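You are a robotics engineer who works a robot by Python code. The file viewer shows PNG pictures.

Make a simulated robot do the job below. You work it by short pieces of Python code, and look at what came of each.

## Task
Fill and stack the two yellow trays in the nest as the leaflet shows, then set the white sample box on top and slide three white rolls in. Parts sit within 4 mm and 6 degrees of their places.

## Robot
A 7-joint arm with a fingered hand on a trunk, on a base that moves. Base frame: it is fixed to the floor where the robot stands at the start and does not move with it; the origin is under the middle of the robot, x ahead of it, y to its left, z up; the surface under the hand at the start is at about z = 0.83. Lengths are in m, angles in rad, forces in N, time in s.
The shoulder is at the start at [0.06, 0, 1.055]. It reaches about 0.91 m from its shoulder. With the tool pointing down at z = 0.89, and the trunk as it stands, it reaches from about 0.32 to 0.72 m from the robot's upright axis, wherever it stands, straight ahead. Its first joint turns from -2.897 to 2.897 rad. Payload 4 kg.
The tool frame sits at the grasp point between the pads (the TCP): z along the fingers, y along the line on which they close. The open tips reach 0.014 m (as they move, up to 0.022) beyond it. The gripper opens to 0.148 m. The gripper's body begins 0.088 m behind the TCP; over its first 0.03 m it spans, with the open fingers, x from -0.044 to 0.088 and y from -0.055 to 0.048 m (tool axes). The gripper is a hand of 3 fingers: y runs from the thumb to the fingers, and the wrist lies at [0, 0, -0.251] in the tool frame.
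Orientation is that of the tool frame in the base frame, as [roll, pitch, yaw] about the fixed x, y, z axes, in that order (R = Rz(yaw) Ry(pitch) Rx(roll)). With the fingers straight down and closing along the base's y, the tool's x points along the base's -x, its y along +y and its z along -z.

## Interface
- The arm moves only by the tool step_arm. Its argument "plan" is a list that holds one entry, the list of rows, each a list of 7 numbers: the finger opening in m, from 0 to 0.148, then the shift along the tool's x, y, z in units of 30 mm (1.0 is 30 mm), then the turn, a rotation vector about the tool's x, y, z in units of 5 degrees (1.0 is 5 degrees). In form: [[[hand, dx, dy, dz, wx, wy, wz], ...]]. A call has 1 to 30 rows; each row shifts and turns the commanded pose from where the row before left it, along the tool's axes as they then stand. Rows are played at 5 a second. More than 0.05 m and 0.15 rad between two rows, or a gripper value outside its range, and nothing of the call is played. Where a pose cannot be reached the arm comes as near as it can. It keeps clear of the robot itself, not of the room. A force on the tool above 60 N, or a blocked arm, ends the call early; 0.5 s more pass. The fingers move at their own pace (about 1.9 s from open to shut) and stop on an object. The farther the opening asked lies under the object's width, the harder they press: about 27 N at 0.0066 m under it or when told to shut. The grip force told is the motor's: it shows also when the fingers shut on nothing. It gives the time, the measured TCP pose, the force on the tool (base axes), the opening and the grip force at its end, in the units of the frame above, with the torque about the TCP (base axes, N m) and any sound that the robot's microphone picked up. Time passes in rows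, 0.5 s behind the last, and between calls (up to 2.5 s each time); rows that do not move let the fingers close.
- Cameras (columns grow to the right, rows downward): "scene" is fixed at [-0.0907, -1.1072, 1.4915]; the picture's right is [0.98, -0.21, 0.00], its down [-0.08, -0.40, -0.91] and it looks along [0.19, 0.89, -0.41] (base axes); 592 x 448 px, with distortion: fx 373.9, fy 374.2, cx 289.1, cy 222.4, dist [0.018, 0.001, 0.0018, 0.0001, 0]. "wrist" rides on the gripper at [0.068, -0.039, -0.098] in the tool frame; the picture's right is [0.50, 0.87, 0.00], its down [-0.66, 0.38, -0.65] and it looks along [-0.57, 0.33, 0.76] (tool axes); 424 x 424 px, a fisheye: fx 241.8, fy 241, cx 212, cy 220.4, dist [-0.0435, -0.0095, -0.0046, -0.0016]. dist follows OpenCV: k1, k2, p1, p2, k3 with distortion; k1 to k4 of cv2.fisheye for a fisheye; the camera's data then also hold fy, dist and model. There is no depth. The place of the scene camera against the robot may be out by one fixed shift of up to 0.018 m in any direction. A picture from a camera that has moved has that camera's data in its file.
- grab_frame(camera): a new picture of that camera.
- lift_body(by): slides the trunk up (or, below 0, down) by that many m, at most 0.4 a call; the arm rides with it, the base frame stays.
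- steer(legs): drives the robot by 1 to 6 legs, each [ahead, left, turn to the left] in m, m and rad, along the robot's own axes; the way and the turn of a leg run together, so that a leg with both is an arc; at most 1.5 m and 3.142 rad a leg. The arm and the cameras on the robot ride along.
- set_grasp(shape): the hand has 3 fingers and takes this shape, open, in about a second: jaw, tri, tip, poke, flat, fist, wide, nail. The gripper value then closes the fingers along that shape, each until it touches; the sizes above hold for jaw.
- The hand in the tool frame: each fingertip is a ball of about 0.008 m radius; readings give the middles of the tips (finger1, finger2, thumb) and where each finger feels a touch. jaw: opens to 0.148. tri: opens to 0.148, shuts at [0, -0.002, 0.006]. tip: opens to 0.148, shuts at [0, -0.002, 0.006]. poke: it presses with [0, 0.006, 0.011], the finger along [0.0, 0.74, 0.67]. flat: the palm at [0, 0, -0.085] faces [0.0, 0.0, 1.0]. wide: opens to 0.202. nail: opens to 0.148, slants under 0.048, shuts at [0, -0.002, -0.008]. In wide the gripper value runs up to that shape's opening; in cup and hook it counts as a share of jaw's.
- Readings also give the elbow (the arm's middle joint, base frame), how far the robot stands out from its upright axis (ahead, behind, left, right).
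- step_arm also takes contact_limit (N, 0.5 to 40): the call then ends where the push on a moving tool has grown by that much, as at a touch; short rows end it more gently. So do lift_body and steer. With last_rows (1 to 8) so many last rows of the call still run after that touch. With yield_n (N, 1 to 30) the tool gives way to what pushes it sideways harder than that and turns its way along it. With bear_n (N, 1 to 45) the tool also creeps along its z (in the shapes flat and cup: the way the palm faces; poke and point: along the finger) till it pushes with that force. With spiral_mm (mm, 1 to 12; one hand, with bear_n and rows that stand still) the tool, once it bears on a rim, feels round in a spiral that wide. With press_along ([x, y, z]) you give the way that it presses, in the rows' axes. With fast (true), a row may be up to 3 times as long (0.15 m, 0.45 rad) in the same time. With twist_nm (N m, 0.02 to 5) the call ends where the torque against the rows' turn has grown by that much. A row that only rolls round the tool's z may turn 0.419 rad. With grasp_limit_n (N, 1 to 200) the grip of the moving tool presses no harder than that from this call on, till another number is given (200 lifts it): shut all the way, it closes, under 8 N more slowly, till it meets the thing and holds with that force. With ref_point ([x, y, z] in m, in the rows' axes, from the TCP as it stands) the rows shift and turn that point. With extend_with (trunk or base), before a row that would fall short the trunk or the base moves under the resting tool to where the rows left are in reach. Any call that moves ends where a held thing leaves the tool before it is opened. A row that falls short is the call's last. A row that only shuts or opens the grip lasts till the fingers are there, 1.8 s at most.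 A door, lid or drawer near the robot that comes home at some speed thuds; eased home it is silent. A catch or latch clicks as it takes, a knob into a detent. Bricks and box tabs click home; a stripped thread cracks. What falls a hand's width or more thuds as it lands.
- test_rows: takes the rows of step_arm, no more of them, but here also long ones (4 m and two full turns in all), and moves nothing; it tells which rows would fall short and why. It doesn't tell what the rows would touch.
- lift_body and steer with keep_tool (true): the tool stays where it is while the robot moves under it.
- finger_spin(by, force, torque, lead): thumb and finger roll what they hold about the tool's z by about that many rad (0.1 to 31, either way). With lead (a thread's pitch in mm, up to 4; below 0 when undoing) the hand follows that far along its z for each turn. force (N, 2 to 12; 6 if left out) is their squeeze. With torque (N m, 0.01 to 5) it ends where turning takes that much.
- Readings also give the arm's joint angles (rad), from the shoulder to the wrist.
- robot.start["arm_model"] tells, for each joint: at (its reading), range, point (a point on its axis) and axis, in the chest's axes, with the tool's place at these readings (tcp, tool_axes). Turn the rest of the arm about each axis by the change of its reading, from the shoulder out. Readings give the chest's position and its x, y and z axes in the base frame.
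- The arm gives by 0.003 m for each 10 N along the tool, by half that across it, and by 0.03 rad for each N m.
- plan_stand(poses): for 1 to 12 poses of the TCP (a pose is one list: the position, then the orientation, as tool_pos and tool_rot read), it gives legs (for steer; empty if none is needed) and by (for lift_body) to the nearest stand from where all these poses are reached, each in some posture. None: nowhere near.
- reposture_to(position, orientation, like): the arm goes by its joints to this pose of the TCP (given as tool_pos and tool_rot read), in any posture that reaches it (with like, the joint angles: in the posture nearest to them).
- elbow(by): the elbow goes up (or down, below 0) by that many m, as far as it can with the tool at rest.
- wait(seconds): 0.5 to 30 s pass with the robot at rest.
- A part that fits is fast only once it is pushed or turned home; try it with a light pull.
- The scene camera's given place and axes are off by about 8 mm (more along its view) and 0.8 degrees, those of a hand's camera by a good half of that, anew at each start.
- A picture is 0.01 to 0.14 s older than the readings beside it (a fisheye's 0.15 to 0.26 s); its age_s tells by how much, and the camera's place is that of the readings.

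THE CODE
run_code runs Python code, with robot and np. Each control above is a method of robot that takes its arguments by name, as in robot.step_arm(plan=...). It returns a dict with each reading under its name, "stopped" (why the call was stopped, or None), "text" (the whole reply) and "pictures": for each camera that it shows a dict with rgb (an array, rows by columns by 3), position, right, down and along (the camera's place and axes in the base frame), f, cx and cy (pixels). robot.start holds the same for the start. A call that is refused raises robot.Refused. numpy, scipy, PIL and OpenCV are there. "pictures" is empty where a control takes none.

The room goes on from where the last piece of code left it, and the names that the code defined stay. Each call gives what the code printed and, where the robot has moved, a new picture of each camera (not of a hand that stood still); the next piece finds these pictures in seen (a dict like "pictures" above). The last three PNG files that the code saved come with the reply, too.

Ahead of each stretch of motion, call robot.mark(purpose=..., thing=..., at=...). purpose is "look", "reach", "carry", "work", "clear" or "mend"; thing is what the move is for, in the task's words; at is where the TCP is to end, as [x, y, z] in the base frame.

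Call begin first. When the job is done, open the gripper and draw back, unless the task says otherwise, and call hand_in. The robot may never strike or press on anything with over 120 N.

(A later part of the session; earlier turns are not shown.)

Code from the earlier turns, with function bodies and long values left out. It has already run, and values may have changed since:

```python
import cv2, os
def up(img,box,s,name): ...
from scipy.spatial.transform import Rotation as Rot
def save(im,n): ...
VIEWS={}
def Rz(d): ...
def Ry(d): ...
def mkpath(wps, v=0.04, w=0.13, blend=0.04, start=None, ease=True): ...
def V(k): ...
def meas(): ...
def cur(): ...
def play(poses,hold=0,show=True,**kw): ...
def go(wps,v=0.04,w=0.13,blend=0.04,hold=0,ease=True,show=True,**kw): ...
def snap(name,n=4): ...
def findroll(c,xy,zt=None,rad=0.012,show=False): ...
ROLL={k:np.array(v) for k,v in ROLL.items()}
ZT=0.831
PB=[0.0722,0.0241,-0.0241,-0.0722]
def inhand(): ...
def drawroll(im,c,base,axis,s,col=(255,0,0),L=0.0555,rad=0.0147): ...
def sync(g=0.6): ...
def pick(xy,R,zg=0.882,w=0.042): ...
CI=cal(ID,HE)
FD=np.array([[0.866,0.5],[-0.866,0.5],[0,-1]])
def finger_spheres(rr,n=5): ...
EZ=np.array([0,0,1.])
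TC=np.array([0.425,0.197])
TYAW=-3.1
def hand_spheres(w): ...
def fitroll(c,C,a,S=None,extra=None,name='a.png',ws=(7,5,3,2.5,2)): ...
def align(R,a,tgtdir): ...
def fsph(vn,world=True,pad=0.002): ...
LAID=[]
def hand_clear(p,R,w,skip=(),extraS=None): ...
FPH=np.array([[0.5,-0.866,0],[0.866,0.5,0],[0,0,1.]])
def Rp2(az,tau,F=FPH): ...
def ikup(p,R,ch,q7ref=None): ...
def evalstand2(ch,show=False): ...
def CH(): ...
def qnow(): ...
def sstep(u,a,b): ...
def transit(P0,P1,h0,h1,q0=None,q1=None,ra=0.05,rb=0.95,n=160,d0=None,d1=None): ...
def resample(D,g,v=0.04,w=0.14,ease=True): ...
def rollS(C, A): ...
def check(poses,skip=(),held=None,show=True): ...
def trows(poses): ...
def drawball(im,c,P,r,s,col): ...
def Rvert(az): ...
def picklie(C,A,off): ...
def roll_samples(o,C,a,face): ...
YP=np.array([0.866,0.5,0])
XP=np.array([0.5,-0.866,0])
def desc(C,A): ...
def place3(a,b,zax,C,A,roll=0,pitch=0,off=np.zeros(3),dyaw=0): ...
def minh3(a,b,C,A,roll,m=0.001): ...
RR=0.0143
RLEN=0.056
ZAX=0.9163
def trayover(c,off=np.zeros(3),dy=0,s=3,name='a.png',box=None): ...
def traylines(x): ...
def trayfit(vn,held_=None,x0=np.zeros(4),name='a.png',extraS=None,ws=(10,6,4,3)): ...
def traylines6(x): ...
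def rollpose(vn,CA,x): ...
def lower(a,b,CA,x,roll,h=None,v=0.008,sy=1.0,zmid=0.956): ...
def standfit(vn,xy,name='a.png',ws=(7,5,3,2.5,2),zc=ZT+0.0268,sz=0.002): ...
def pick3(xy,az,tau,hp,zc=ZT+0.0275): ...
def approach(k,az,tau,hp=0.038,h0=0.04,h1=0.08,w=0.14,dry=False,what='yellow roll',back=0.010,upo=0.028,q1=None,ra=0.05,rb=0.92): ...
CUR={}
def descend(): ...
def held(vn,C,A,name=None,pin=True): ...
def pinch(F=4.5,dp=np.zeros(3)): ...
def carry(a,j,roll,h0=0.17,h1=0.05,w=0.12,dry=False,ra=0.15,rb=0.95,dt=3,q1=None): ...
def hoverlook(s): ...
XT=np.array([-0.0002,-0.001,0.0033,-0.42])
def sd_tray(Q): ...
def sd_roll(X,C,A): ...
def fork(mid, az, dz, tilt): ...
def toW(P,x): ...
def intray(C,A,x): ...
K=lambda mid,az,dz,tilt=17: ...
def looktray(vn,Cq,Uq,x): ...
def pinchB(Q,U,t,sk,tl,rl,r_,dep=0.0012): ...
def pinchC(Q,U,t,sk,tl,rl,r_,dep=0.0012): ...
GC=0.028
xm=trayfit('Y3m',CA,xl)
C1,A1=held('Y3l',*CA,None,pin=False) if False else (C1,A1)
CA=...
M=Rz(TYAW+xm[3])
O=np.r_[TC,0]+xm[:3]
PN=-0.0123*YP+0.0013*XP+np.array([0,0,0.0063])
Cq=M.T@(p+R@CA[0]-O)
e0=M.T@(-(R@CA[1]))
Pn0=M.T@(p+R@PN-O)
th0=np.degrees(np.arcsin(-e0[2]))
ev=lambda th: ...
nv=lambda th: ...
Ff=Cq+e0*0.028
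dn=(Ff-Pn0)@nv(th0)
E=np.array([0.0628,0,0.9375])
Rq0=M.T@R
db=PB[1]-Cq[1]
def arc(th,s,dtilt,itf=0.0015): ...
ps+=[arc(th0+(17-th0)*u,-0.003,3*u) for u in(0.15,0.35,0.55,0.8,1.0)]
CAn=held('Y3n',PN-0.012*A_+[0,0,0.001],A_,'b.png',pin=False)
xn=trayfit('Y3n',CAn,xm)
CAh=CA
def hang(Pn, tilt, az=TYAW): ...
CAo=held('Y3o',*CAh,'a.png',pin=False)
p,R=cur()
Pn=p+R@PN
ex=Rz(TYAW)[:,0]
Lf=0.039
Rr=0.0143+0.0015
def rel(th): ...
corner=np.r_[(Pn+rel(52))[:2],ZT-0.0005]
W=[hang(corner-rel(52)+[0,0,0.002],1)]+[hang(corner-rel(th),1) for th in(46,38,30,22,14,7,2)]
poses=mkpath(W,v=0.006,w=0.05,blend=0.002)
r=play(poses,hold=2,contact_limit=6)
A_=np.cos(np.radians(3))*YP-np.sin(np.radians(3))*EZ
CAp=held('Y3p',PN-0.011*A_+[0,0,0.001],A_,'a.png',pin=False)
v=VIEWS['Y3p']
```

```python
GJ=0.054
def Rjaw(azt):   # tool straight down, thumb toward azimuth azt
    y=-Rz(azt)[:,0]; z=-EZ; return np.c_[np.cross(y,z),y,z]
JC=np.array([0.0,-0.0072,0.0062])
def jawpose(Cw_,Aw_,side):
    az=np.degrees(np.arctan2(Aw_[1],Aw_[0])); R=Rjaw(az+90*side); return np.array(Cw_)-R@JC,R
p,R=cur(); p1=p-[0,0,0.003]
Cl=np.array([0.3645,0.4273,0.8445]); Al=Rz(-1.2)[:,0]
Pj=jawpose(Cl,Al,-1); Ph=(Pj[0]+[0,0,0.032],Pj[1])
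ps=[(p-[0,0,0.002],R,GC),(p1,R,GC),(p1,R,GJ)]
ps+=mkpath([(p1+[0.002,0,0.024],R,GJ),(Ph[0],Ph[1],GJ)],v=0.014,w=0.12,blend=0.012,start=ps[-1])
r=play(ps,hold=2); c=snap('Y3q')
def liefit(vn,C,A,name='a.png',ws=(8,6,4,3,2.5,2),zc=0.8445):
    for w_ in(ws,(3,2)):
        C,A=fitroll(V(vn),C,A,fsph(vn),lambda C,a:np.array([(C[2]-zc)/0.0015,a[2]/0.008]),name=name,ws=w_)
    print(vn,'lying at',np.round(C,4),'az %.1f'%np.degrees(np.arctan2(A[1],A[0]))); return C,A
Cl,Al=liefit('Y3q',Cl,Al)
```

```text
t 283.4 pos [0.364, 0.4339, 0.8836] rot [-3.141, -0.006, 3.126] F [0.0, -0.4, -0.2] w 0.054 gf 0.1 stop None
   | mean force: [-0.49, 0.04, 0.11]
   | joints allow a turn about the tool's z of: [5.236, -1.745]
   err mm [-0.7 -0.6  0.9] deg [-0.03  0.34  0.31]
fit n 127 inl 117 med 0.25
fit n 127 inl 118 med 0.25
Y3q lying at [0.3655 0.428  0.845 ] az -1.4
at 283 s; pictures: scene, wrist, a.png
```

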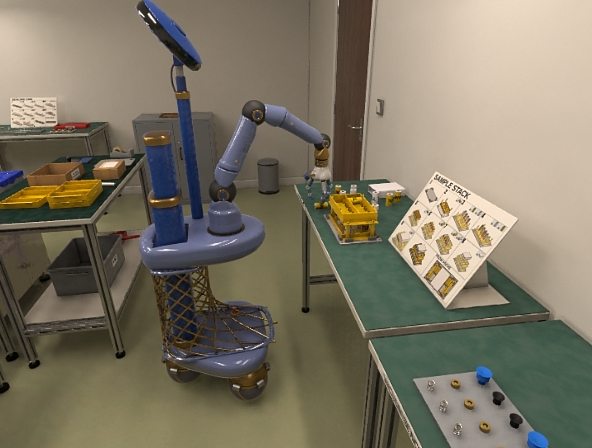

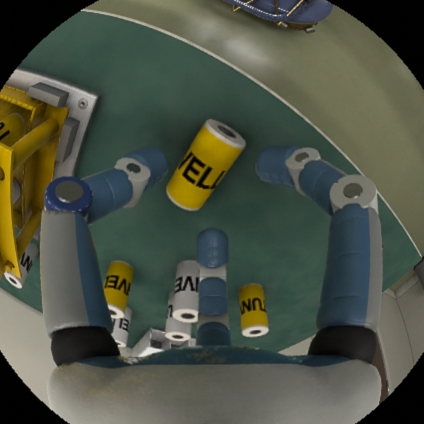

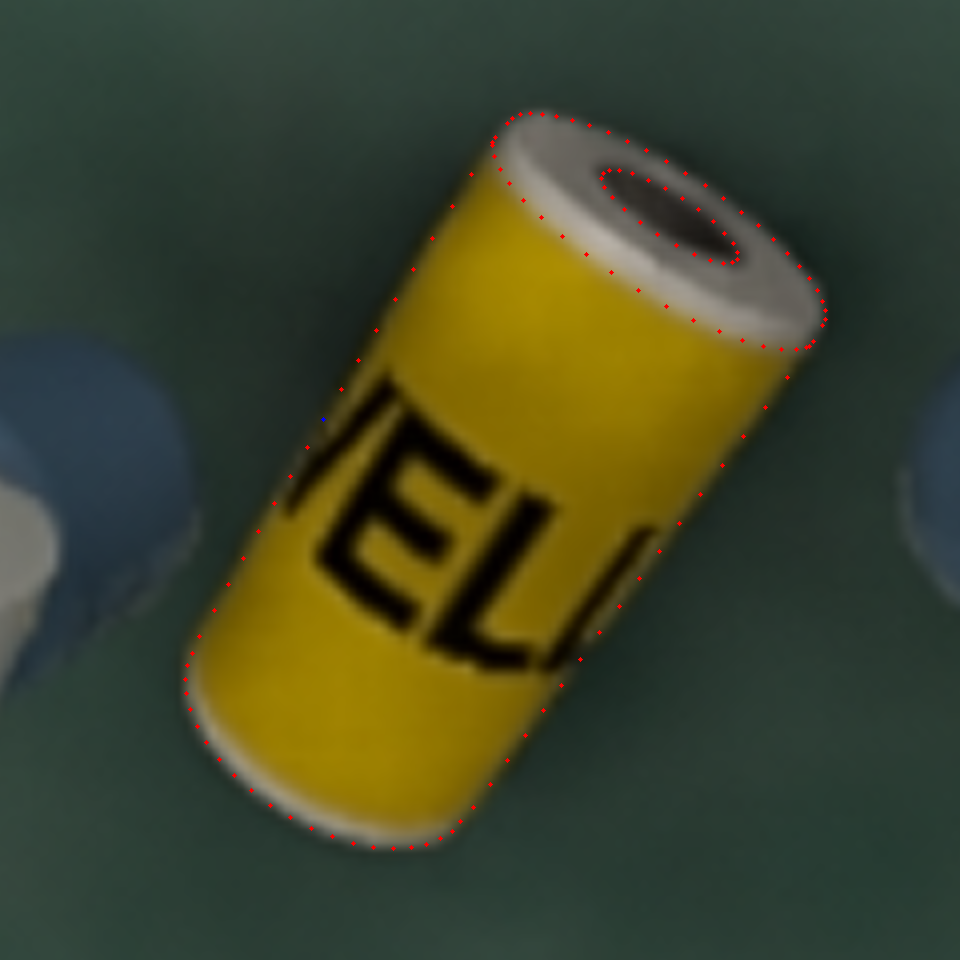

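```python
JC=np.array([0.0007,-0.0093,0.0058]); GK=0.028
def heldJ(vn,C=None,A=None,name='a.png',pin=False):
    v=VIEWS[vn]; c=dict(CI); c['rgb']=v['rgb']; S=finger_spheres(np.hypot(*v['tips'][:,:2].T),10)
    C=JC if C is None else C; A=np.array([1.,0,0]) if A is None else A; C0_=np.array(C); A0_=np.array(A)
    ex_=(lambda Cn,an:np.array([(Cn[2]-C0_[2])/0.0006,(an[2]-A0_[2])/0.02])) if pin else None
    for i in range(2): C,A=fitroll(c,C,A,S,ex_,name=name,ws=(6,4,3,2) if i==0 and not pin else (3,2))
    print(vn,'in hand',np.round(C*1000,1),'yaw %.1f tilt %.1f'%(np.degrees(np.arctan2(A[1],A[0])),np.degrees(np.arcsin(A[2])))); return C,A
sync(0.9); Pj=jawpose(Cl,Al,-1)
ps=mkpath([(Pj[0]+[0,0,0.02],Pj[1],None),(Pj[0],Pj[1],None)],v=0.012,blend=0.006)+[(Pj[0],Pj[1],GK)]
r=play(ps,hold=3,grasp_limit_n=6); print(r['fingertips'])
snap('Y3r'); CA=heldJ('Y3r')
```

```text
t 286.3 pos [0.3657, 0.4372, 0.8509] rot [3.136, 0.002, 3.118] F [-0.8, -0.6, 0.2] w 0.0367 gf 5.8 stop None
   | mean force: [-0.11, 0.19, 0.07]
   | touch: [[0.0184, 0.0085, 0.0043], [-0.0172, 0.0084, 0.0049], [0.0, -0.0214, 0.0056]]
   | joints allow a turn about the tool's z of: [5.236, -2.443]
   err mm [-0.8 -0.   0.1] deg [ 0.32 -0.12  0.06]
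[[0.0182, 0.0122, 0.0039], [-0.0166, 0.0117, 0.0036], [0.0001, -0.0259, 0.0054]]
fit n 111 inl 105 med 0.26
fit n 111 inl 105 med 0.25
Y3r in hand [ 1.2 -7.5  4.2] yaw -0.5 tilt -2.2
at 286 s; pictures: scene, wrist, a.png
```

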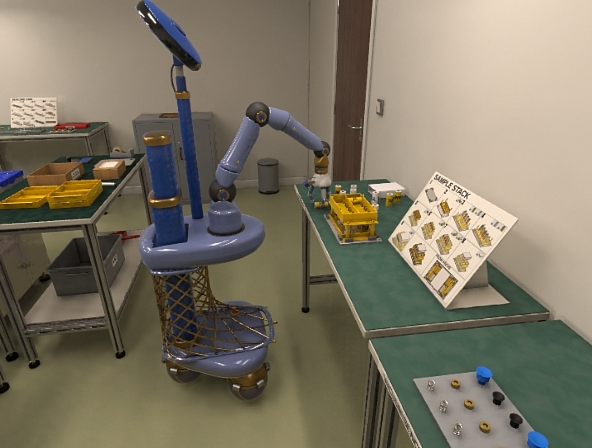

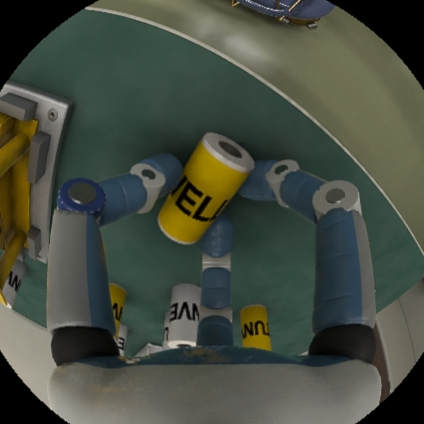

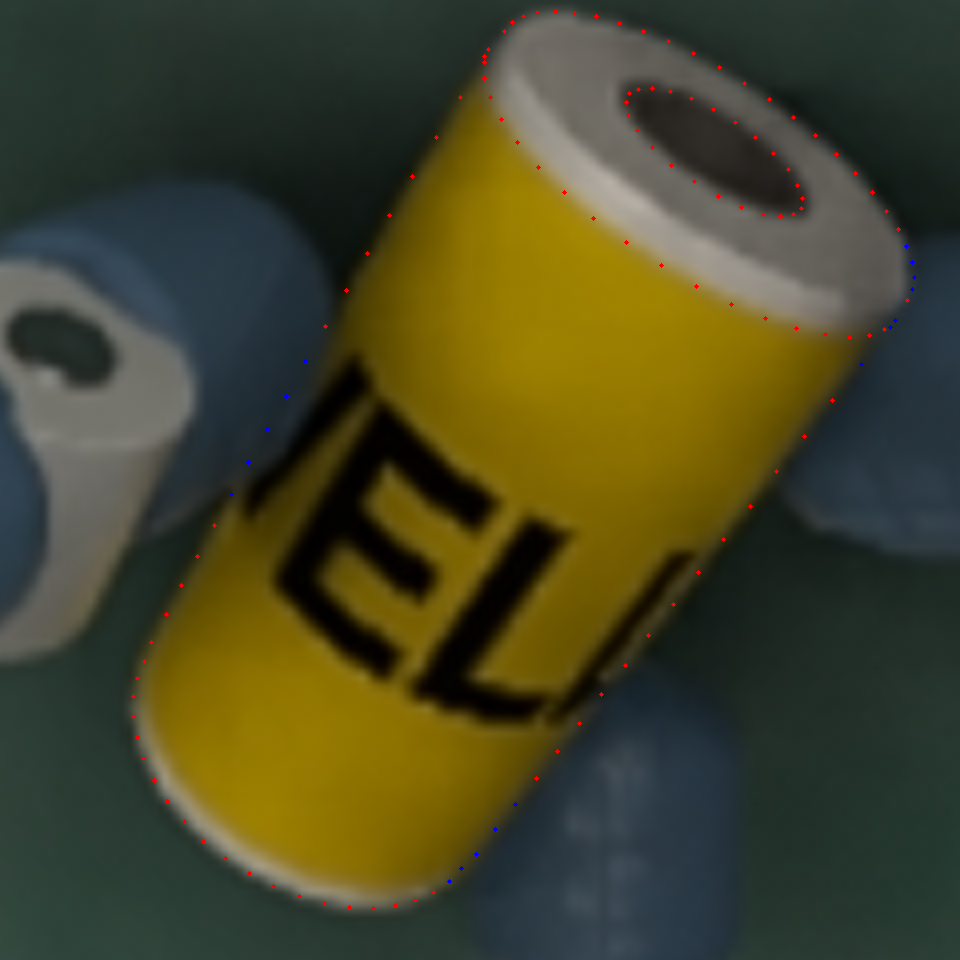

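```python
GR=0.045
def placeJ(a,b,zax,CA,side,roll,x=np.zeros(4)):
    yaw=TYAW+x[3]; R=Rjaw(yaw+90*side); ex=Rz(yaw)[:,0]; sg=np.sign((R@CA[1])@ex)
    R=align(R,CA[1],sg*ex); R=Rot.from_rotvec(ex*np.radians(-side*roll)).as_matrix()@R
    return np.r_[TC,0]+x[:3]+Rz(yaw)@[a,b,zax]-R@CA[0],R
def clearJ(a,b,z,CA,side,roll):
    p,R=placeJ(a,b,z,CA,side,roll); out=[]
    for rr in([GR/2+0.008]*3,[0.021,0.021,0.026]):
        H=np.vstack([finger_spheres(rr,5),hand_spheres(0.04)[30:]]); X=(p+H[:,:3]@R.T-np.r_[TC,0])@Rz(TYAW); d=sd_tray(X)-H[:,3]
        out.append([d[:16].min(),d[16:32].min(),d[32:48].min(),d[48:].min()])
    return np.min(out,0)
def minhJ(a,b,CA,side,roll,m=0.0005):
    for z in np.arange(ZAX,0.98,0.0005):
        if clearJ(a,b,z,CA,side,roll).min()>m: return z
CAn=(np.array([0.0005,-0.0072,0.0045]),np.array([1.,0,0]))
p,R=placeJ(0.032,PB[1],0.94,CAn,-1,30); print(np.round(p+np.c_[FD*0.027,np.full(3,0.005)]@R.T,3))
for a in(0.032,-0.032):
  for j in range(4):
    print(a,j,[(side,[round((minhJ(a,PB[j],CAn,side,rl)-ZAX)*1000) for rl in(0,20,30,35,40)]) for side in(-1,1)])
for side in(-1,1):
  for a,j in((0.032,1),(0.032,2),(0.032,3),(-0.032,0),(-0.032,3)):
    q=ikup(*placeJ(a,PB[j],0.96,CAn,side,30),CH()); print(side,a,j,None if q is None else q.round(2))
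```

```text
[[0.436 0.239 0.95 ]
 [0.483 0.236 0.95 ]
 [0.458 0.202 0.93 ]]
0.032 0 [(-1, [32, 24, 27, 30, 33]), (1, [32, 41, 44, 45, 46])]
0.032 1 [(-1, [35, 24, 20, 18, 16]), (1, [32, 24, 24, 27, 30])]
0.032 2 [(-1, [32, 24, 20, 19, 25]), (1, [35, 24, 20, 18, 16])]
0.032 3 [(-1, [33, 41, 44, 45, 46]), (1, [32, 24, 20, 18, 16])]
-0.032 0 [(-1, [32, 24, 20, 18, 16]), (1, [33, 41, 44, 45, 46])]
-0.032 1 [(-1, [35, 24, 20, 18, 16]), (1, [32, 24, 20, 19, 25])]
-0.032 2 [(-1, [32, 24, 20, 19, 25]), (1, [35, 24, 20, 18, 16])]
-0.032 3 [(-1, [32, 41, 44, 45, 46]), (1, [32, 24, 20, 18, 16])]
-1 0.032 1 [ 0.49  0.81  0.    0.84  0.48  1.71 -1.99]
-1 0.032 2 [ 0.56  0.95  0.    0.59  0.47  1.85 -2.  ]
-1 0.032 3 None
-1 -0.032 0 [ 0.46  0.51  0.    1.36  0.48  1.5  -2.06]
-1 -0.032 3 [ 0.69  0.78  0.    0.9   0.42  1.77 -2.18]
1 0.032 1 [ 0.07  0.58  0.    1.24 -0.54  1.34  1.69]
1 0.032 2 [ 0.16  0.59  0.    1.23 -0.54  1.3   1.61]
1 0.032 3 [ 0.25  0.62  0.    1.18 -0.54  1.28  1.52]
1 -0.032 0 [-0.03  0.39  0.    1.55 -0.55  1.29  1.83]
1 -0.032 3 [ 0.27  0.42  0.    1.51 -0.56  1.16  1.57]
at 286 s; pictures: none, as the robot has not moved
```

```python
def carryJ(a,j,side,roll,h0=0.2,h1=0.05,ra=0.2,dry=False,v=0.034,w=0.12):
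    CA=CUR['CA']; CUR.update(a=a,j=j,side=side,roll=roll); k=CUR['k']
    Ph=placeJ(a,PB[j],0.963,CA,side,roll,XT)
    poses=resample(transit(cur(),Ph,h0,h1,q0=qnow(),ra=ra,rb=0.92),GK,v=v,w=w)
    rows=check([(p,R,0.04) for p,R,g in poses],held=CA)
    if dry: trows(poses); return
    assert min(r_[1] for r_ in rows)>0.004 and min(r_[3] for r_ in rows[1:])>0.003
    robot.mark(purpose='carry',thing=CUR['what'],at=[float(x) for x in placeJ(a,PB[j],0.937,CA,side,roll,XT)[0]])
    r=play(poses,hold=2); print(r['fingertips'],qnow())
    if r['stopped']: return
    snap(k+'s'); CUR['CA']=heldJ(k+'s',*CA,name='b.png',pin=True); CUR['x']=trayfit(k+'s',CUR['CA'],XT); rollposeJ(k+'s',CUR['CA'],CUR['x'])
def rollposeJ(vn,CA,x):
    v=VIEWS[vn]; A=CA[1]*(-np.sign((v['tR']@CA[1])[0])); return rollpose(vn,(CA[0],A),x)
XT=np.array([0.0,-0.0005,0.0026,-0.2])
CUR.update(k='Y3',CA=CA,what='yellow roll')
carryJ(0.032,1,-1,30,dry=True); carryJ(0.032,1,-1,30)
```

```text
rows 12
 hand tab:22 tab:54 sta:60 sta:60 sta:53 sta:47 sta:47 sta:53 sta:48 sta:40 sta:29 sta:24
 roll tab:17 tab:49 sta:79 sta:76 sta:69 sta:57 sta:49 sta:48 sta:48 sta:35 sta:23 sta:14
 arm 0.203 0.189 qmin [-0.13  0.31  0.    0.89  0.    0.97 -1.99] qmax [ 0.5   0.77  0.    1.8   0.49  1.68 -1.41] none 0
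test: every row is in reach
fingertips at the last pose, as now bent (base frame): [[0.442, 0.237, 0.975], [0.477, 0.234, 0.976], [0.457, 0.203, 0.955]]
rows 12
 hand tab:22 tab:54 sta:60 sta:60 sta:53 sta:47 sta:47 sta:53 sta:48 sta:40 sta:29 sta:24
 roll tab:17 tab:49 sta:79 sta:76 sta:69 sta:57 sta:49 sta:48 sta:48 sta:35 sta:23 sta:14
 arm 0.203 0.189 qmin [-0.13  0.31  0.    0.89  0.    0.97 -1.99] qmax [ 0.5   0.77  0.    1.8   0.49  1.68 -1.41] none 0
t 289.5 pos [0.458, 0.2237, 0.973] rot [2.617, 0.027, 3.048] F [-0.4, 1.2, -0.8] w 0.036 gf 5.7 stop None
   | mean force: [0.26, 0.31, -0.53]
   | touch: [[0.0166, 0.0078, 0.0046], [-0.0173, 0.0081, 0.0037], [0.0004, -0.0195, 0.006]]
   | joints allow a turn about the tool's z of: [5.236, -1.222]
   err mm [-1.7  0.7  0. ] deg [ 0.05  0.12 -0.53]
[[0.0169, 0.0117, 0.0044], [-0.0166, 0.0117, 0.0036], [0.0001, -0.0259, 0.0054]] [ 0.569  0.761  0.136  0.927  0.403  1.628 -1.953]
fit n 109 inl 94 med 0.29
fit n 108 inl 97 med 0.28
Y3s in hand [ 1.1 -7.   4.2] yaw -1.4 tilt -2.7
tray [0.2 0.3 2.4] -0.4 sd [0.1 0.4 0.2] n 77 inl 76 med 0.01
roll in tray: a 30.1 b 24.4 above seat 47.1 | yaw 0.7 pitch -0.1
at 290 s; pictures: scene, wrist, b.png, a.png
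```

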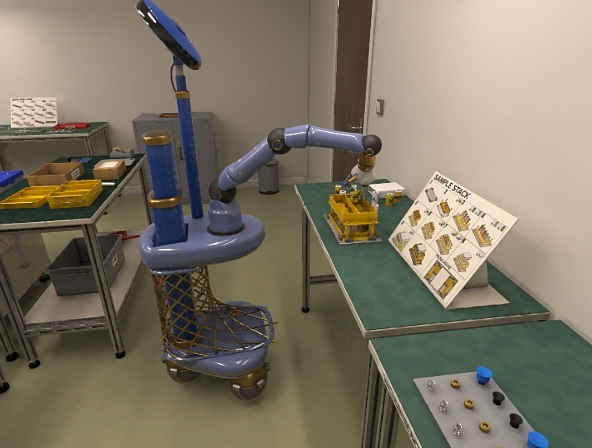

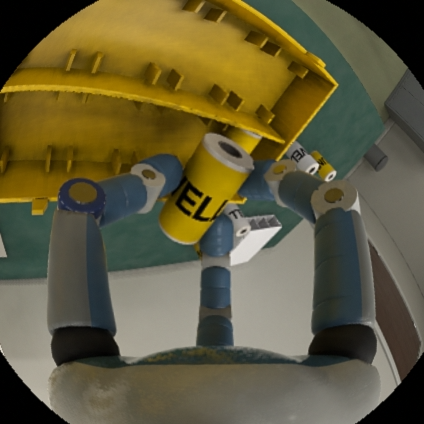

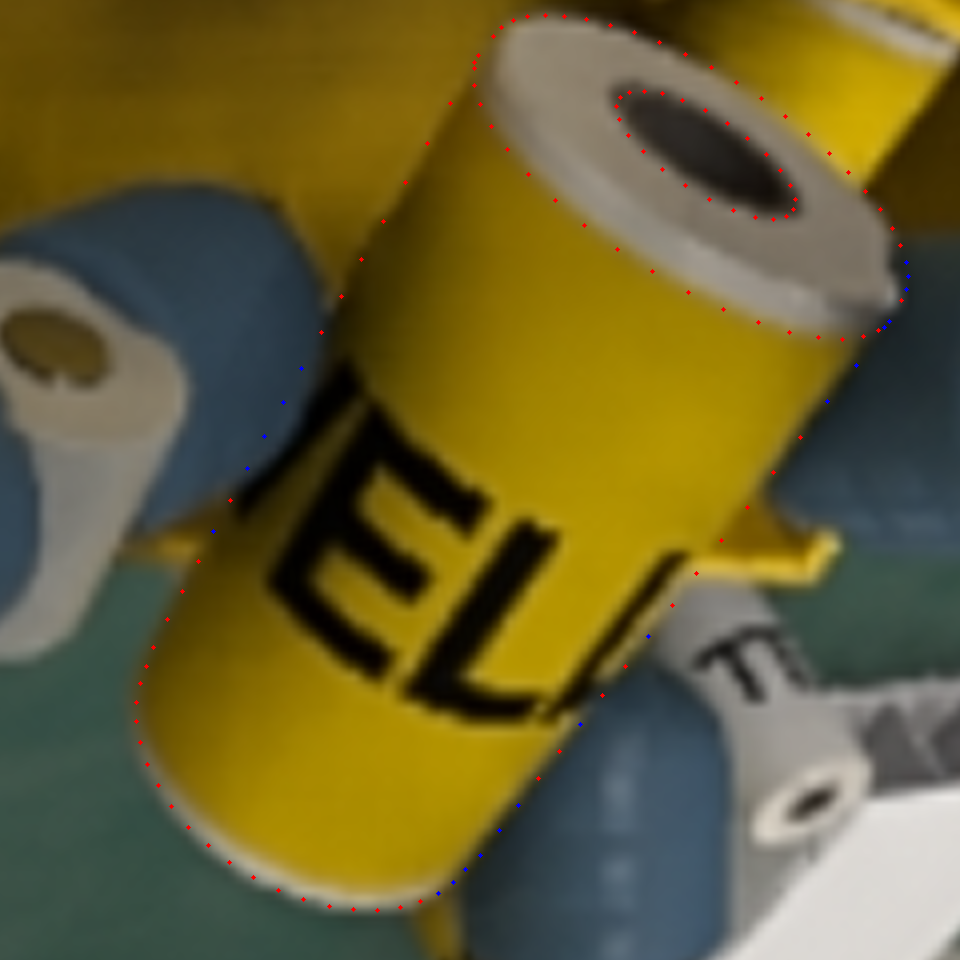

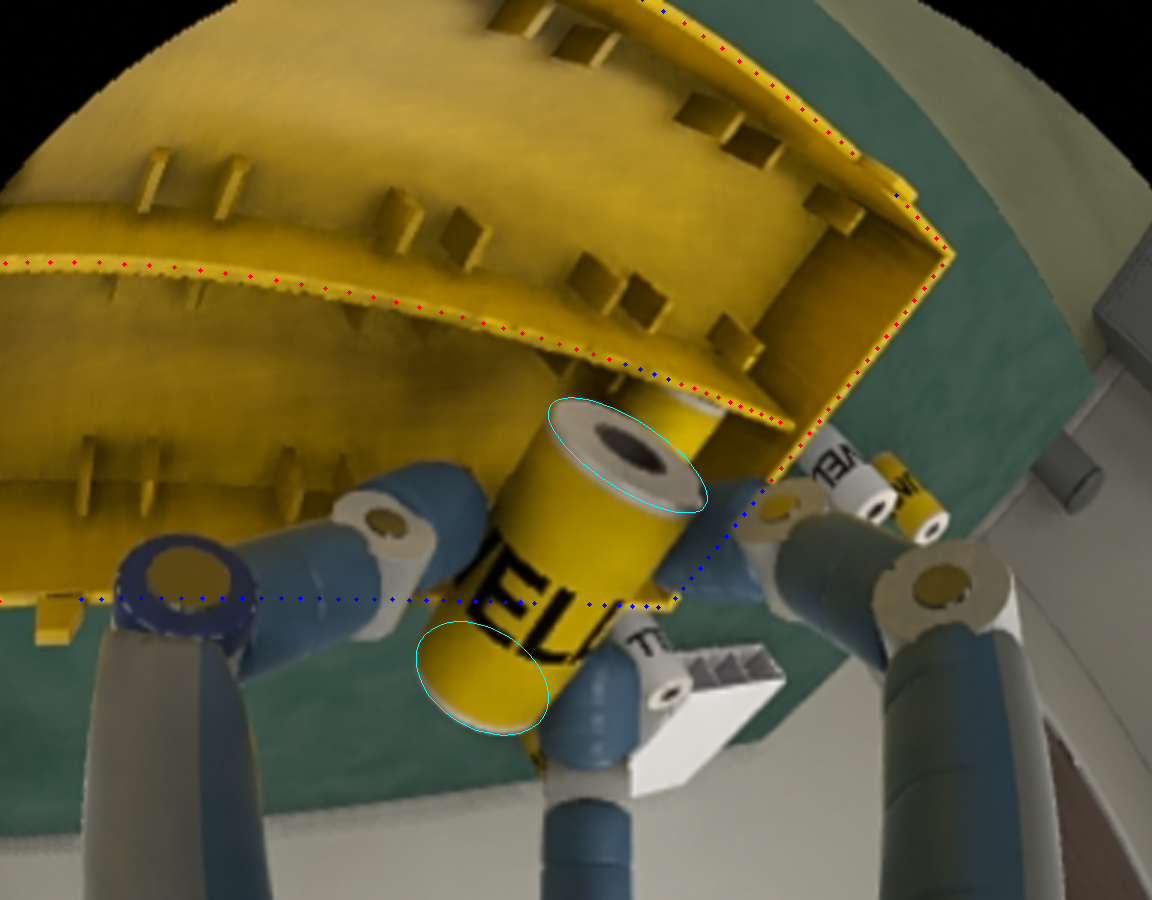

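```python
def lowerJ(h=None,da=-0.0006):
    k=CUR['k']; C,A=CUR['CA']; A=np.array([A[0],A[1]*0.7,A[2]*0.25]); A/=np.linalg.norm(A); CA_=(C,A)
    a,b,side,roll,x=CUR['a'],PB[CUR['j']],CUR['side'],CUR['roll'],CUR['x']
    if h is None: h=minhJ(a,b,CA_,side,roll)
    print('release over seat',round((h-ZAX)*1000,1)); sync(1.0)
    P1=placeJ(a+da*(-side),b,0.955,CA_,side,roll,x); P2=placeJ(a+da*(-side),b,h,CA_,side,roll,x)
    ps=mkpath([(P1[0],P1[1],None)],v=0.006,w=0.05,ease=False); ps+=mkpath([(P2[0],P2[1],None)],v=0.006,start=ps[-1])
    r=play(ps,hold=2,contact_limit=3)
    c=snap(k+'t'); x_=trayfit(k+'t',CUR['CA'],x); rollposeJ(k+'t',CA_,x_); return r
r=lowerJ()
```

```text
release over seat 20.5
t 291.6 pos [0.4598, 0.2217, 0.9459] rot [2.613, 0.006, 3.065] F [-0.3, 0.7, -0.2] w 0.0358 gf 6.0 stop None
   | mean force: [-0.18, 0.22, -0.69]
   | touch: [[0.017, 0.0075, 0.0048], [-0.0177, 0.0085, 0.0044], [0.0006, -0.0214, 0.0056]]
   | joints allow a turn about the tool's z of: [5.236, -1.222]
   err mm [ 0.4 -1.6 -0.4] deg [ 0.26 -0.28  0.31]
tray [ 0.3 -0.6  2.2] -0.26 sd [0.1 0.4 0.1] n 79 inl 77 med 0.03
roll in tray: a 31.8 b 23.4 above seat 20.2 | yaw 0.2 pitch 0.3
at 292 s; pictures: scene, wrist, a.png
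```

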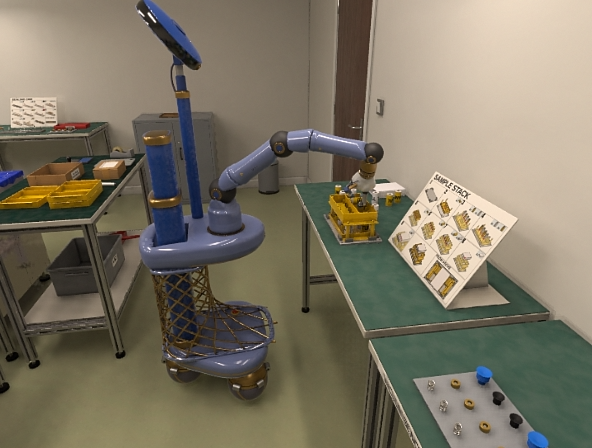

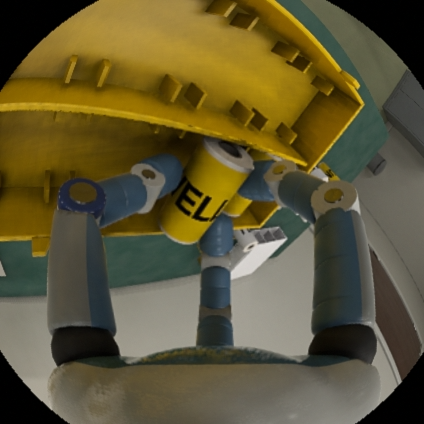

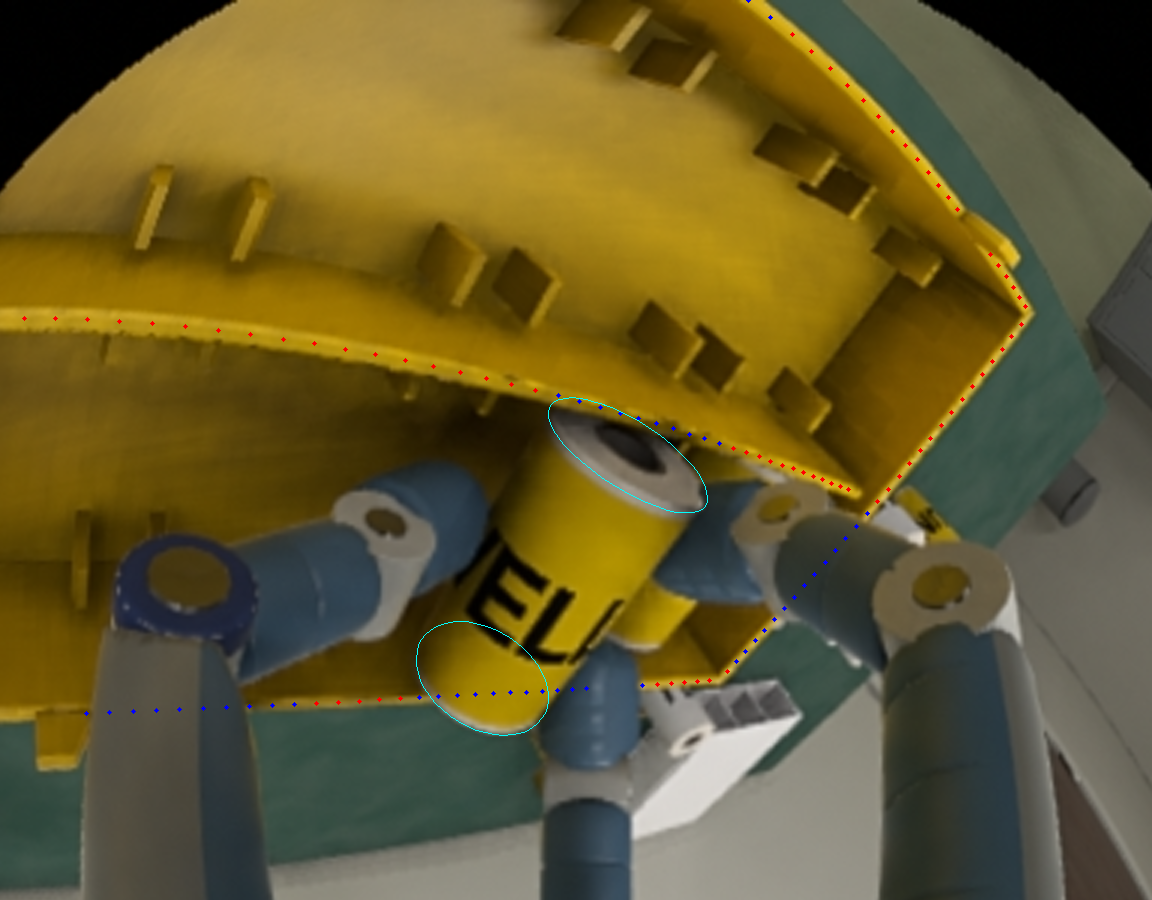

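```python
def releaseJ():
    p,R=cur(); robot.mark(purpose='clear',thing=CUR['what'],at=[float(p[0]),float(p[1]),float(p[2]+0.035)])
    r=play([(p,R,0.047)],hold=0,show=False)
    r=go([(p+[0,0,0.012],R,None),(p+[0,0,0.032]-0.012*R[:,2],R,None)],v=0.016,blend=0.01,hold=1,show=False)
    LAID.append((CUR['a'],PB[CUR['j']])); k=CUR['k']; c=snap(k+'u')
    x=trayfit(k+'u',None,CUR['x'],name=None); M=Rz(TYAW+x[3]); O=np.r_[TC,0]+x[:3]
    im=cv2.resize(np.clip(c['rgb']*1.25,0,255).astype(np.uint8),None,fx=3,fy=3,interpolation=cv2.INTER_CUBIC)
    for a,b in LAID: drawroll(im,c,O+M@[a-RLEN/2,b,ZAX],M[:,0],3,(255,0,0),RLEN,RR)
    save(im[:840,120:1200],'c.png')
releaseJ()
for k in('Y6','Y7','W5'):
    print(k,[(az,int(1000*min(v for kk,v in hand_clear(np.r_[ROLL[k],0.880],Rp2(az,0),0.042,skip=[k]).items()))) for az in(15,30,45,60,75)])
```

```text
tray [0.6 0.8 4.8] -0.26 sd [0.1 0.4 0.2] n 99 inl 99 med 0.04
Y6 [(15, 17), (30, 17), (45, 21), (60, 19), (75, 20)]
Y7 [(15, 17), (30, 23), (45, 29), (60, 21), (75, 17)]
W5 [(15, -3), (30, 0), (45, 8), (60, 15), (75, 17)]
at 294 s; pictures: scene, wrist, c.png
```

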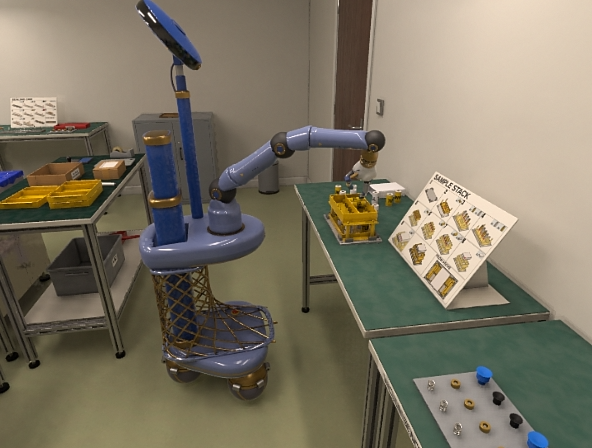

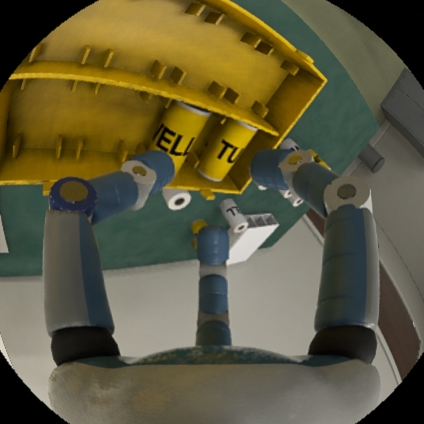

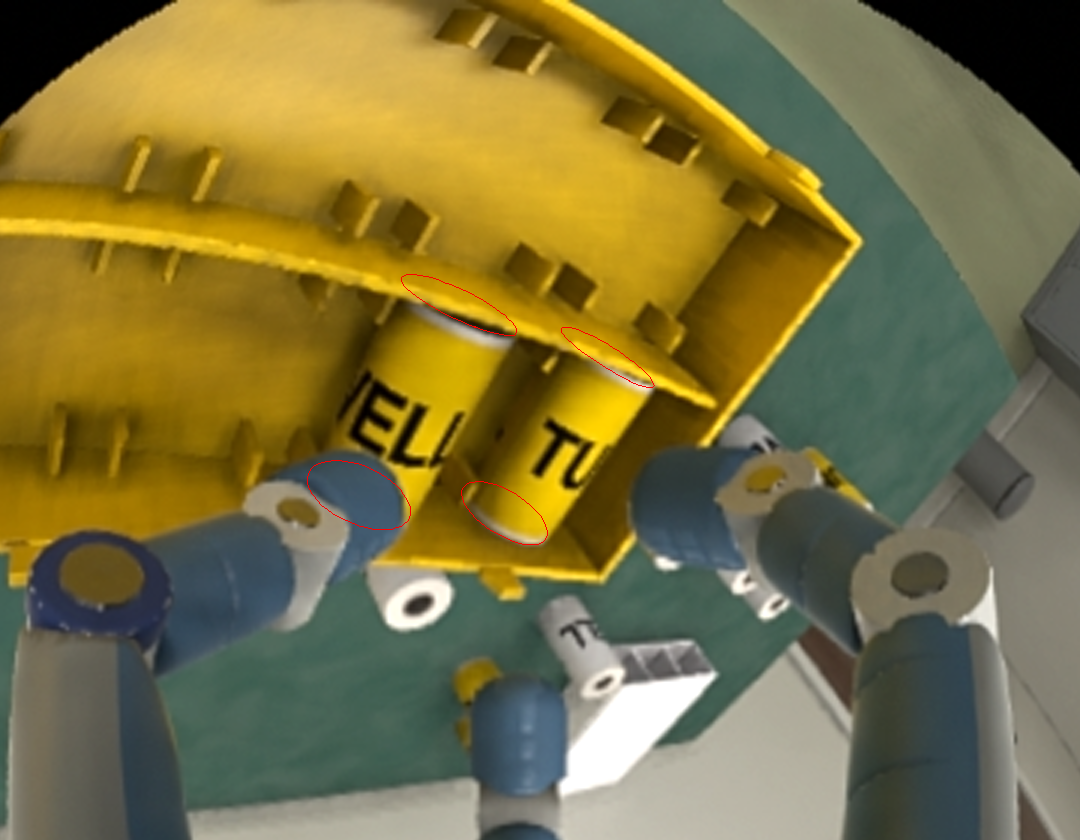

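```python
def gotoC(k,az,what,h0=0.02,h1=0.08,dry=False,F=FPH,q1=None,zh=0.928):
    R=Rp2(az,0,F); Ph=(np.r_[ROLL[k],zh],R)
    poses=resample(transit(cur(),Ph,h0,h1,q0=qnow(),ra=0.0,rb=0.88,q1=q1),0.042,v=0.04,w=0.14)
    rows=check(poses)
    if dry: trows(poses); return
    assert min(r_[1] for r_ in rows)>0.005
    robot.mark(purpose='reach',thing=what,at=[float(ROLL[k][0]),float(ROLL[k][1]),0.88])
    r=play(poses,hold=2); c=snap(k+'a'); f=findroll(c,ROLL[k]); print('hole',np.round(f[0],4),np.round((f[0]-ROLL[k])*1000,1),f[1:],qnow())
    CUR.clear(); CUR.update(k=k,az=az,what=what,R=R,xy=f[0],F=F); CUR['C']=standfit(k+'a',f[0],ws=(4,3,2))
gotoC('Y6',45,'yellow roll',dry=True); gotoC('Y6',45,'yellow roll')
```

```text
rows 16
 hand sta:35 sta:36 sta:38 sta:39 sta:44 sta:41 sta:47 sta:64 sta:82 Y7:86 Y7:83 W5:79 W5:70 Y6:58 Y6:40 Y6:31
 arm 0.201 0.207 qmin [-0.31  0.69  0.    0.76 -0.    1.43 -1.87] qmax [0.49 0.81 0.   0.93 0.46 1.77 0.57] none 0
test: every row is in reach
fingertips at the last pose, as now bent (base frame): [[0.51, 0.578, 0.923], [0.496, 0.524, 0.923], [0.457, 0.563, 0.923]]
rows 16
 hand sta:35 sta:36 sta:38 sta:39 sta:44 sta:41 sta:47 sta:64 sta:82 Y7:86 Y7:83 W5:79 W5:70 Y6:58 Y6:40 Y6:31
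 arm 0.201 0.207 qmin [-0.31  0.69  0.    0.76 -0.    1.43 -1.87] qmax [0.49 0.81 0.   0.93 0.46 1.77 0.57] none 0
t 298.1 pos [0.4871, 0.5578, 0.9264] rot [-3.141, -0.002, 1.316] F [0.3, 0.8, -0.2] w 0.0416 gf 0.1 stop None
   | mean force: [0.38, -0.38, -0.29]
   | joints allow a turn about the tool's z of: [2.793, -3.84]
   err mm [-1.4  1.8 -1.6] deg [0.12 0.   0.4 ]
hole [0.4888 0.5592] [0.3 3.2] (109.0, 12.9, 38) [-0.438  0.785 -0.293  0.939  0.209  1.44   0.463]
fit n 128 inl 111 med 0.28
Y6a roll at [0.4892 0.5579 0.8563] shift [ 0.4 -1.3]
at 298 s; pictures: scene, wrist, a.png
```

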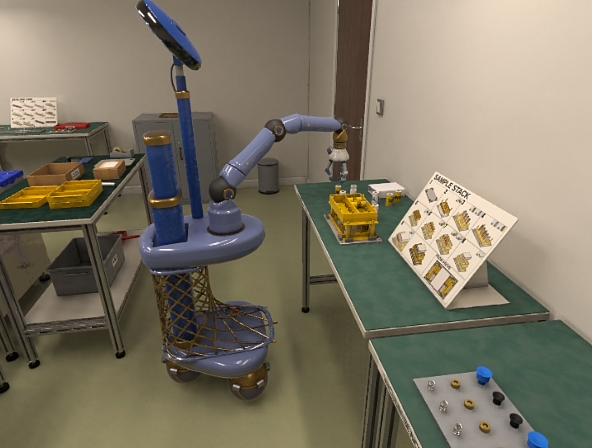

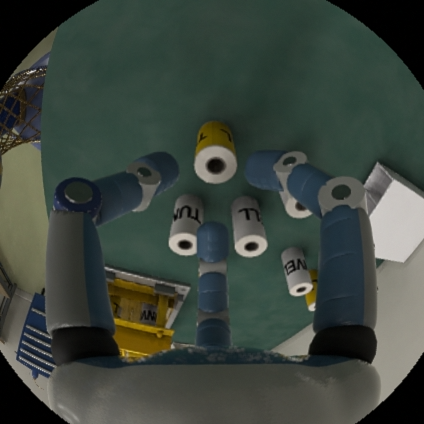

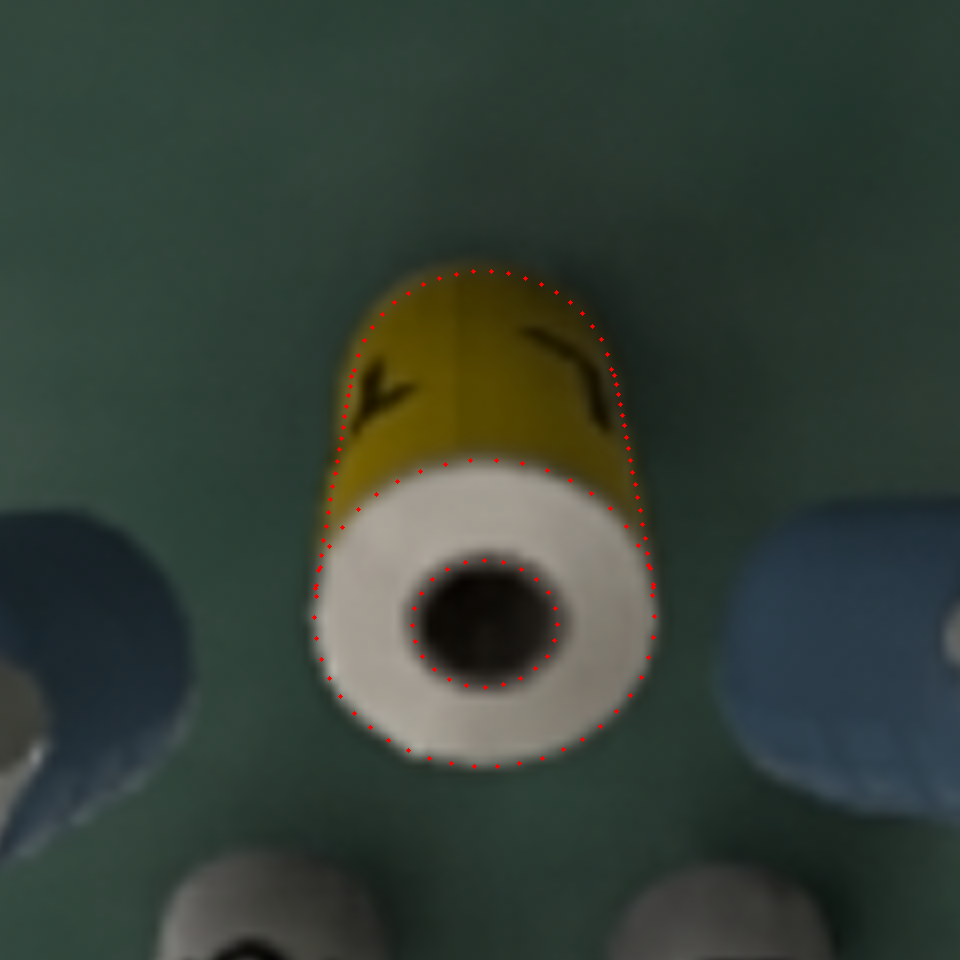

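```python
def pickC(zg=0.879):
    k=CUR['k']; xy=0.5*(CUR['xy']+CUR['C'][:2]); dz=np.clip(CUR['C'][2]-0.8575,-0.002,0.002)*0.5
    ok=pick(xy,CUR['R'],zg+dz); p,R=meas()
    ih=inhand(); CUR['CA']=(np.r_[ih[:2],0.5*(zg-0.8575)+0.5*(p[2]-0.8575)],np.array([0,0,-1.])); print('roll centre in hand',np.round(CUR['CA'][0]*1000,1))
    if ok: ROLL.pop(k)
    return ok
TLAY=69
def laypose(S,az,gap=0.001):
    C,A=CUR['CA']; R=Rp2(az,TLAY,CUR['F']); e=R[:,2]; th=np.radians(90-TLAY)
    zc=0.830+gap+0.028*np.sin(th)+0.0143*np.cos(th)
    return np.r_[np.array(S)+0.003*Rz(az)[:2,0],zc]-R@C,R
def laydown(S,az,h0=0.11,h1=0.07,dry=False,ra=0.1,rb=0.9,q1=None):
    Pl=laypose(S,az); Pu=(Pl[0]+[0,0,0.012],Pl[1])
    poses=resample(transit(cur(),Pu,h0,h1,q0=qnow(),ra=ra,rb=rb,q1=q1),0.0,v=0.034,w=0.14)
    poses[-1]=(Pl[0]+[0,0,0.010],Pl[1],0.0); poses+=[(Pl[0]+[0,0,z],Pl[1],0.0) for z in(0.005,0.002,0.0,0.0)]
    rows=check([(p,R,0.03) for p,R,g in poses],held=CUR['CA']); print('open',hand_clear(*Pl,0.042))
    if dry: trows(poses); return
    assert min(r_[1] for r_ in rows)>0.004 and min(r_[3] for r_ in rows[1:-5])>0.004
    robot.mark(purpose='carry',thing=CUR['what']+': lay it flat to grip it from the side',at=[float(x) for x in Pl[0]])
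    r=play(poses,hold=0); CUR.update(S=np.array(S),azl=az); print(r['fingertips'],qnow()); return r
if pickC(): laydown((0.405,0.505),45,dry=True)
```

```text
t 300.8 pos [0.4877, 0.5585, 0.8798] rot [-3.142, -0.001, 1.307] F [-0.1, -0.8, -0.1] w 0.0241 gf 10.5 stop None
   | mean force: [-0.3, 0.16, 0.03]
   | touch: [[0.0113, 0.007, 0.0066], [-0.014, 0.0086, 0.0059], [-0.0002, -0.0127, 0.005]]
   | joints allow a turn about the tool's z of: [2.793, -3.84]
   err mm [ 0.2 -0.4  1.4] deg [ 0.05 -0.04 -0.12]
held True [-0.0019  0.0007  0.    ]
roll centre in hand [-1.9  0.7 21.9]
rows 21
 hand W5:33 W5:37 W5:40 W5:41 W5:41 W5:41 W5:40 W5:38 W5:34 W5:31 W5:30 W5:32 W5:36 W5:39 W5:43 tab:30 tab:18 tab:13 tab:10 tab:8 tab:8
 roll tab:15 tab:36 tab:46 tab:53 W5:57 W5:59 W5:60 W5:61 W5:61 W5:60 W5:59 W5:57 W5:55 W5:52 tab:41 tab:22 tab:10 tab:5 tab:2 tab:0 tab:0
 arm 0.153 0.058 qmin [-0.31  0.37  0.    0.96 -0.    1.03 -1.85] qmax [0.21 0.78 0.   2.42 2.09 1.49 0.57] none 0
open {'table': 0.005930561955460498, 'wall': 0.4008144270121833, 'leaf': 0.3165041855217661, 'stack': 0.05709081483240384, 'box': 0.23131510910440198, 'W5': 0.04580637787466918, 'Y7': 0.10551863924743353, 'W8': 0.10268303711005483, 'W9': 0.1368383052398785, 'Wa': 0.19520221712966718, 'Wb': 0.19518609437989565, 'Yf1': 0.2567905403028679, 'Yf2': 0.3041841024749647}
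test: every row is in reach
fingertips at the last pose, as now bent (base frame): [[0.4, 0.501, 0.88], [0.406, 0.48, 0.852], [0.382, 0.505, 0.854]]
at 301 s; pictures: scene, wrist
```

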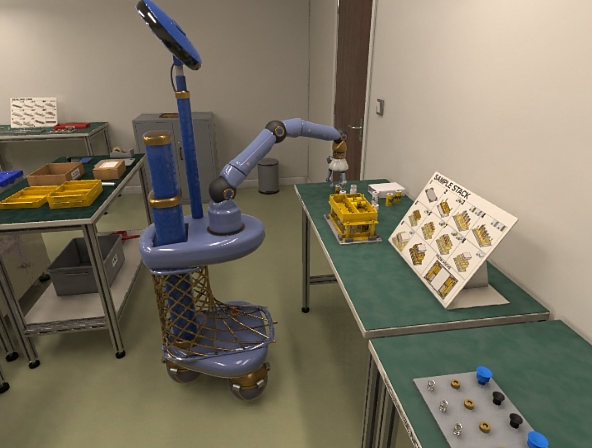

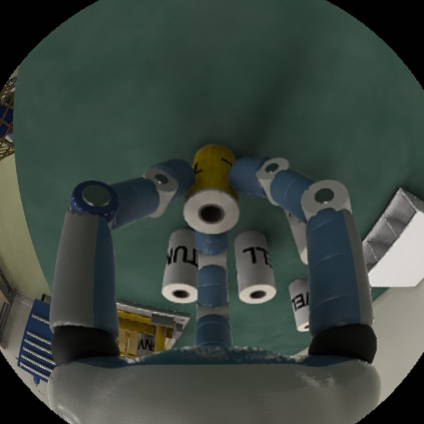

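```python
r=laydown((0.405,0.505),45,h0=0.08,h1=0.05)
c=snap('Y6b'); up(c['rgb'],(60,90,360,330),3,'a.png')
```

```text
rows 20
 hand W5:32 W5:32 W5:31 W5:30 W5:28 W5:24 W5:21 W5:17 W5:14 W5:15 W5:20 W5:29 W5:35 W5:41 tab:30 tab:18 tab:13 tab:10 tab:8 tab:8
 roll tab:16 tab:28 tab:34 tab:38 tab:42 tab:46 W5:48 W5:47 W5:47 W5:48 W5:49 W5:50 tab:44 tab:35 tab:22 tab:10 tab:5 tab:2 tab:0 tab:0
 arm 0.153 0.044 qmin [-0.31  0.39  0.    0.99 -0.    1.03 -1.85] qmax [0.21 0.78 0.   2.42 2.09 1.45 0.57] none 0
open {'table': 0.005930561955460498, 'wall': 0.4008144270121833, 'leaf': 0.3165041855217661, 'stack': 0.05709081483240384, 'box': 0.23131510910440198, 'W5': 0.04580637787466918, 'Y7': 0.10551863924743353, 'W8': 0.10268303711005483, 'W9': 0.1368383052398785, 'Wa': 0.19520221712966718, 'Wb': 0.19518609437989565, 'Yf1': 0.2567905403028679, 'Yf2': 0.3041841024749647}
t 305.1 pos [0.3916, 0.4909, 0.8657] rot [2.221, -0.942, 1.803] F [0.0, 0.2, 0.1] w 0.0244 gf 10.2 stop None
   | touch: [[0.0121, 0.0076, 0.0053], [-0.0145, 0.0087, 0.0049], [-0.0003, -0.0131, 0.0044]]
   | joints allow a turn about the tool's z of: [6.109, -1.222]
   err mm [-0.3 -3.2  2.2] deg [ 0.06 -0.14 -0.08]
[[0.0158, 0.0098, 0.006], [-0.0187, 0.0106, 0.0053], [-0.0004, -0.0175, 0.0051]] [ 0.391  0.468  0.23   2.419  2.077  0.977 -1.902]
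at 305 s; pictures: scene, wrist, a.png
```

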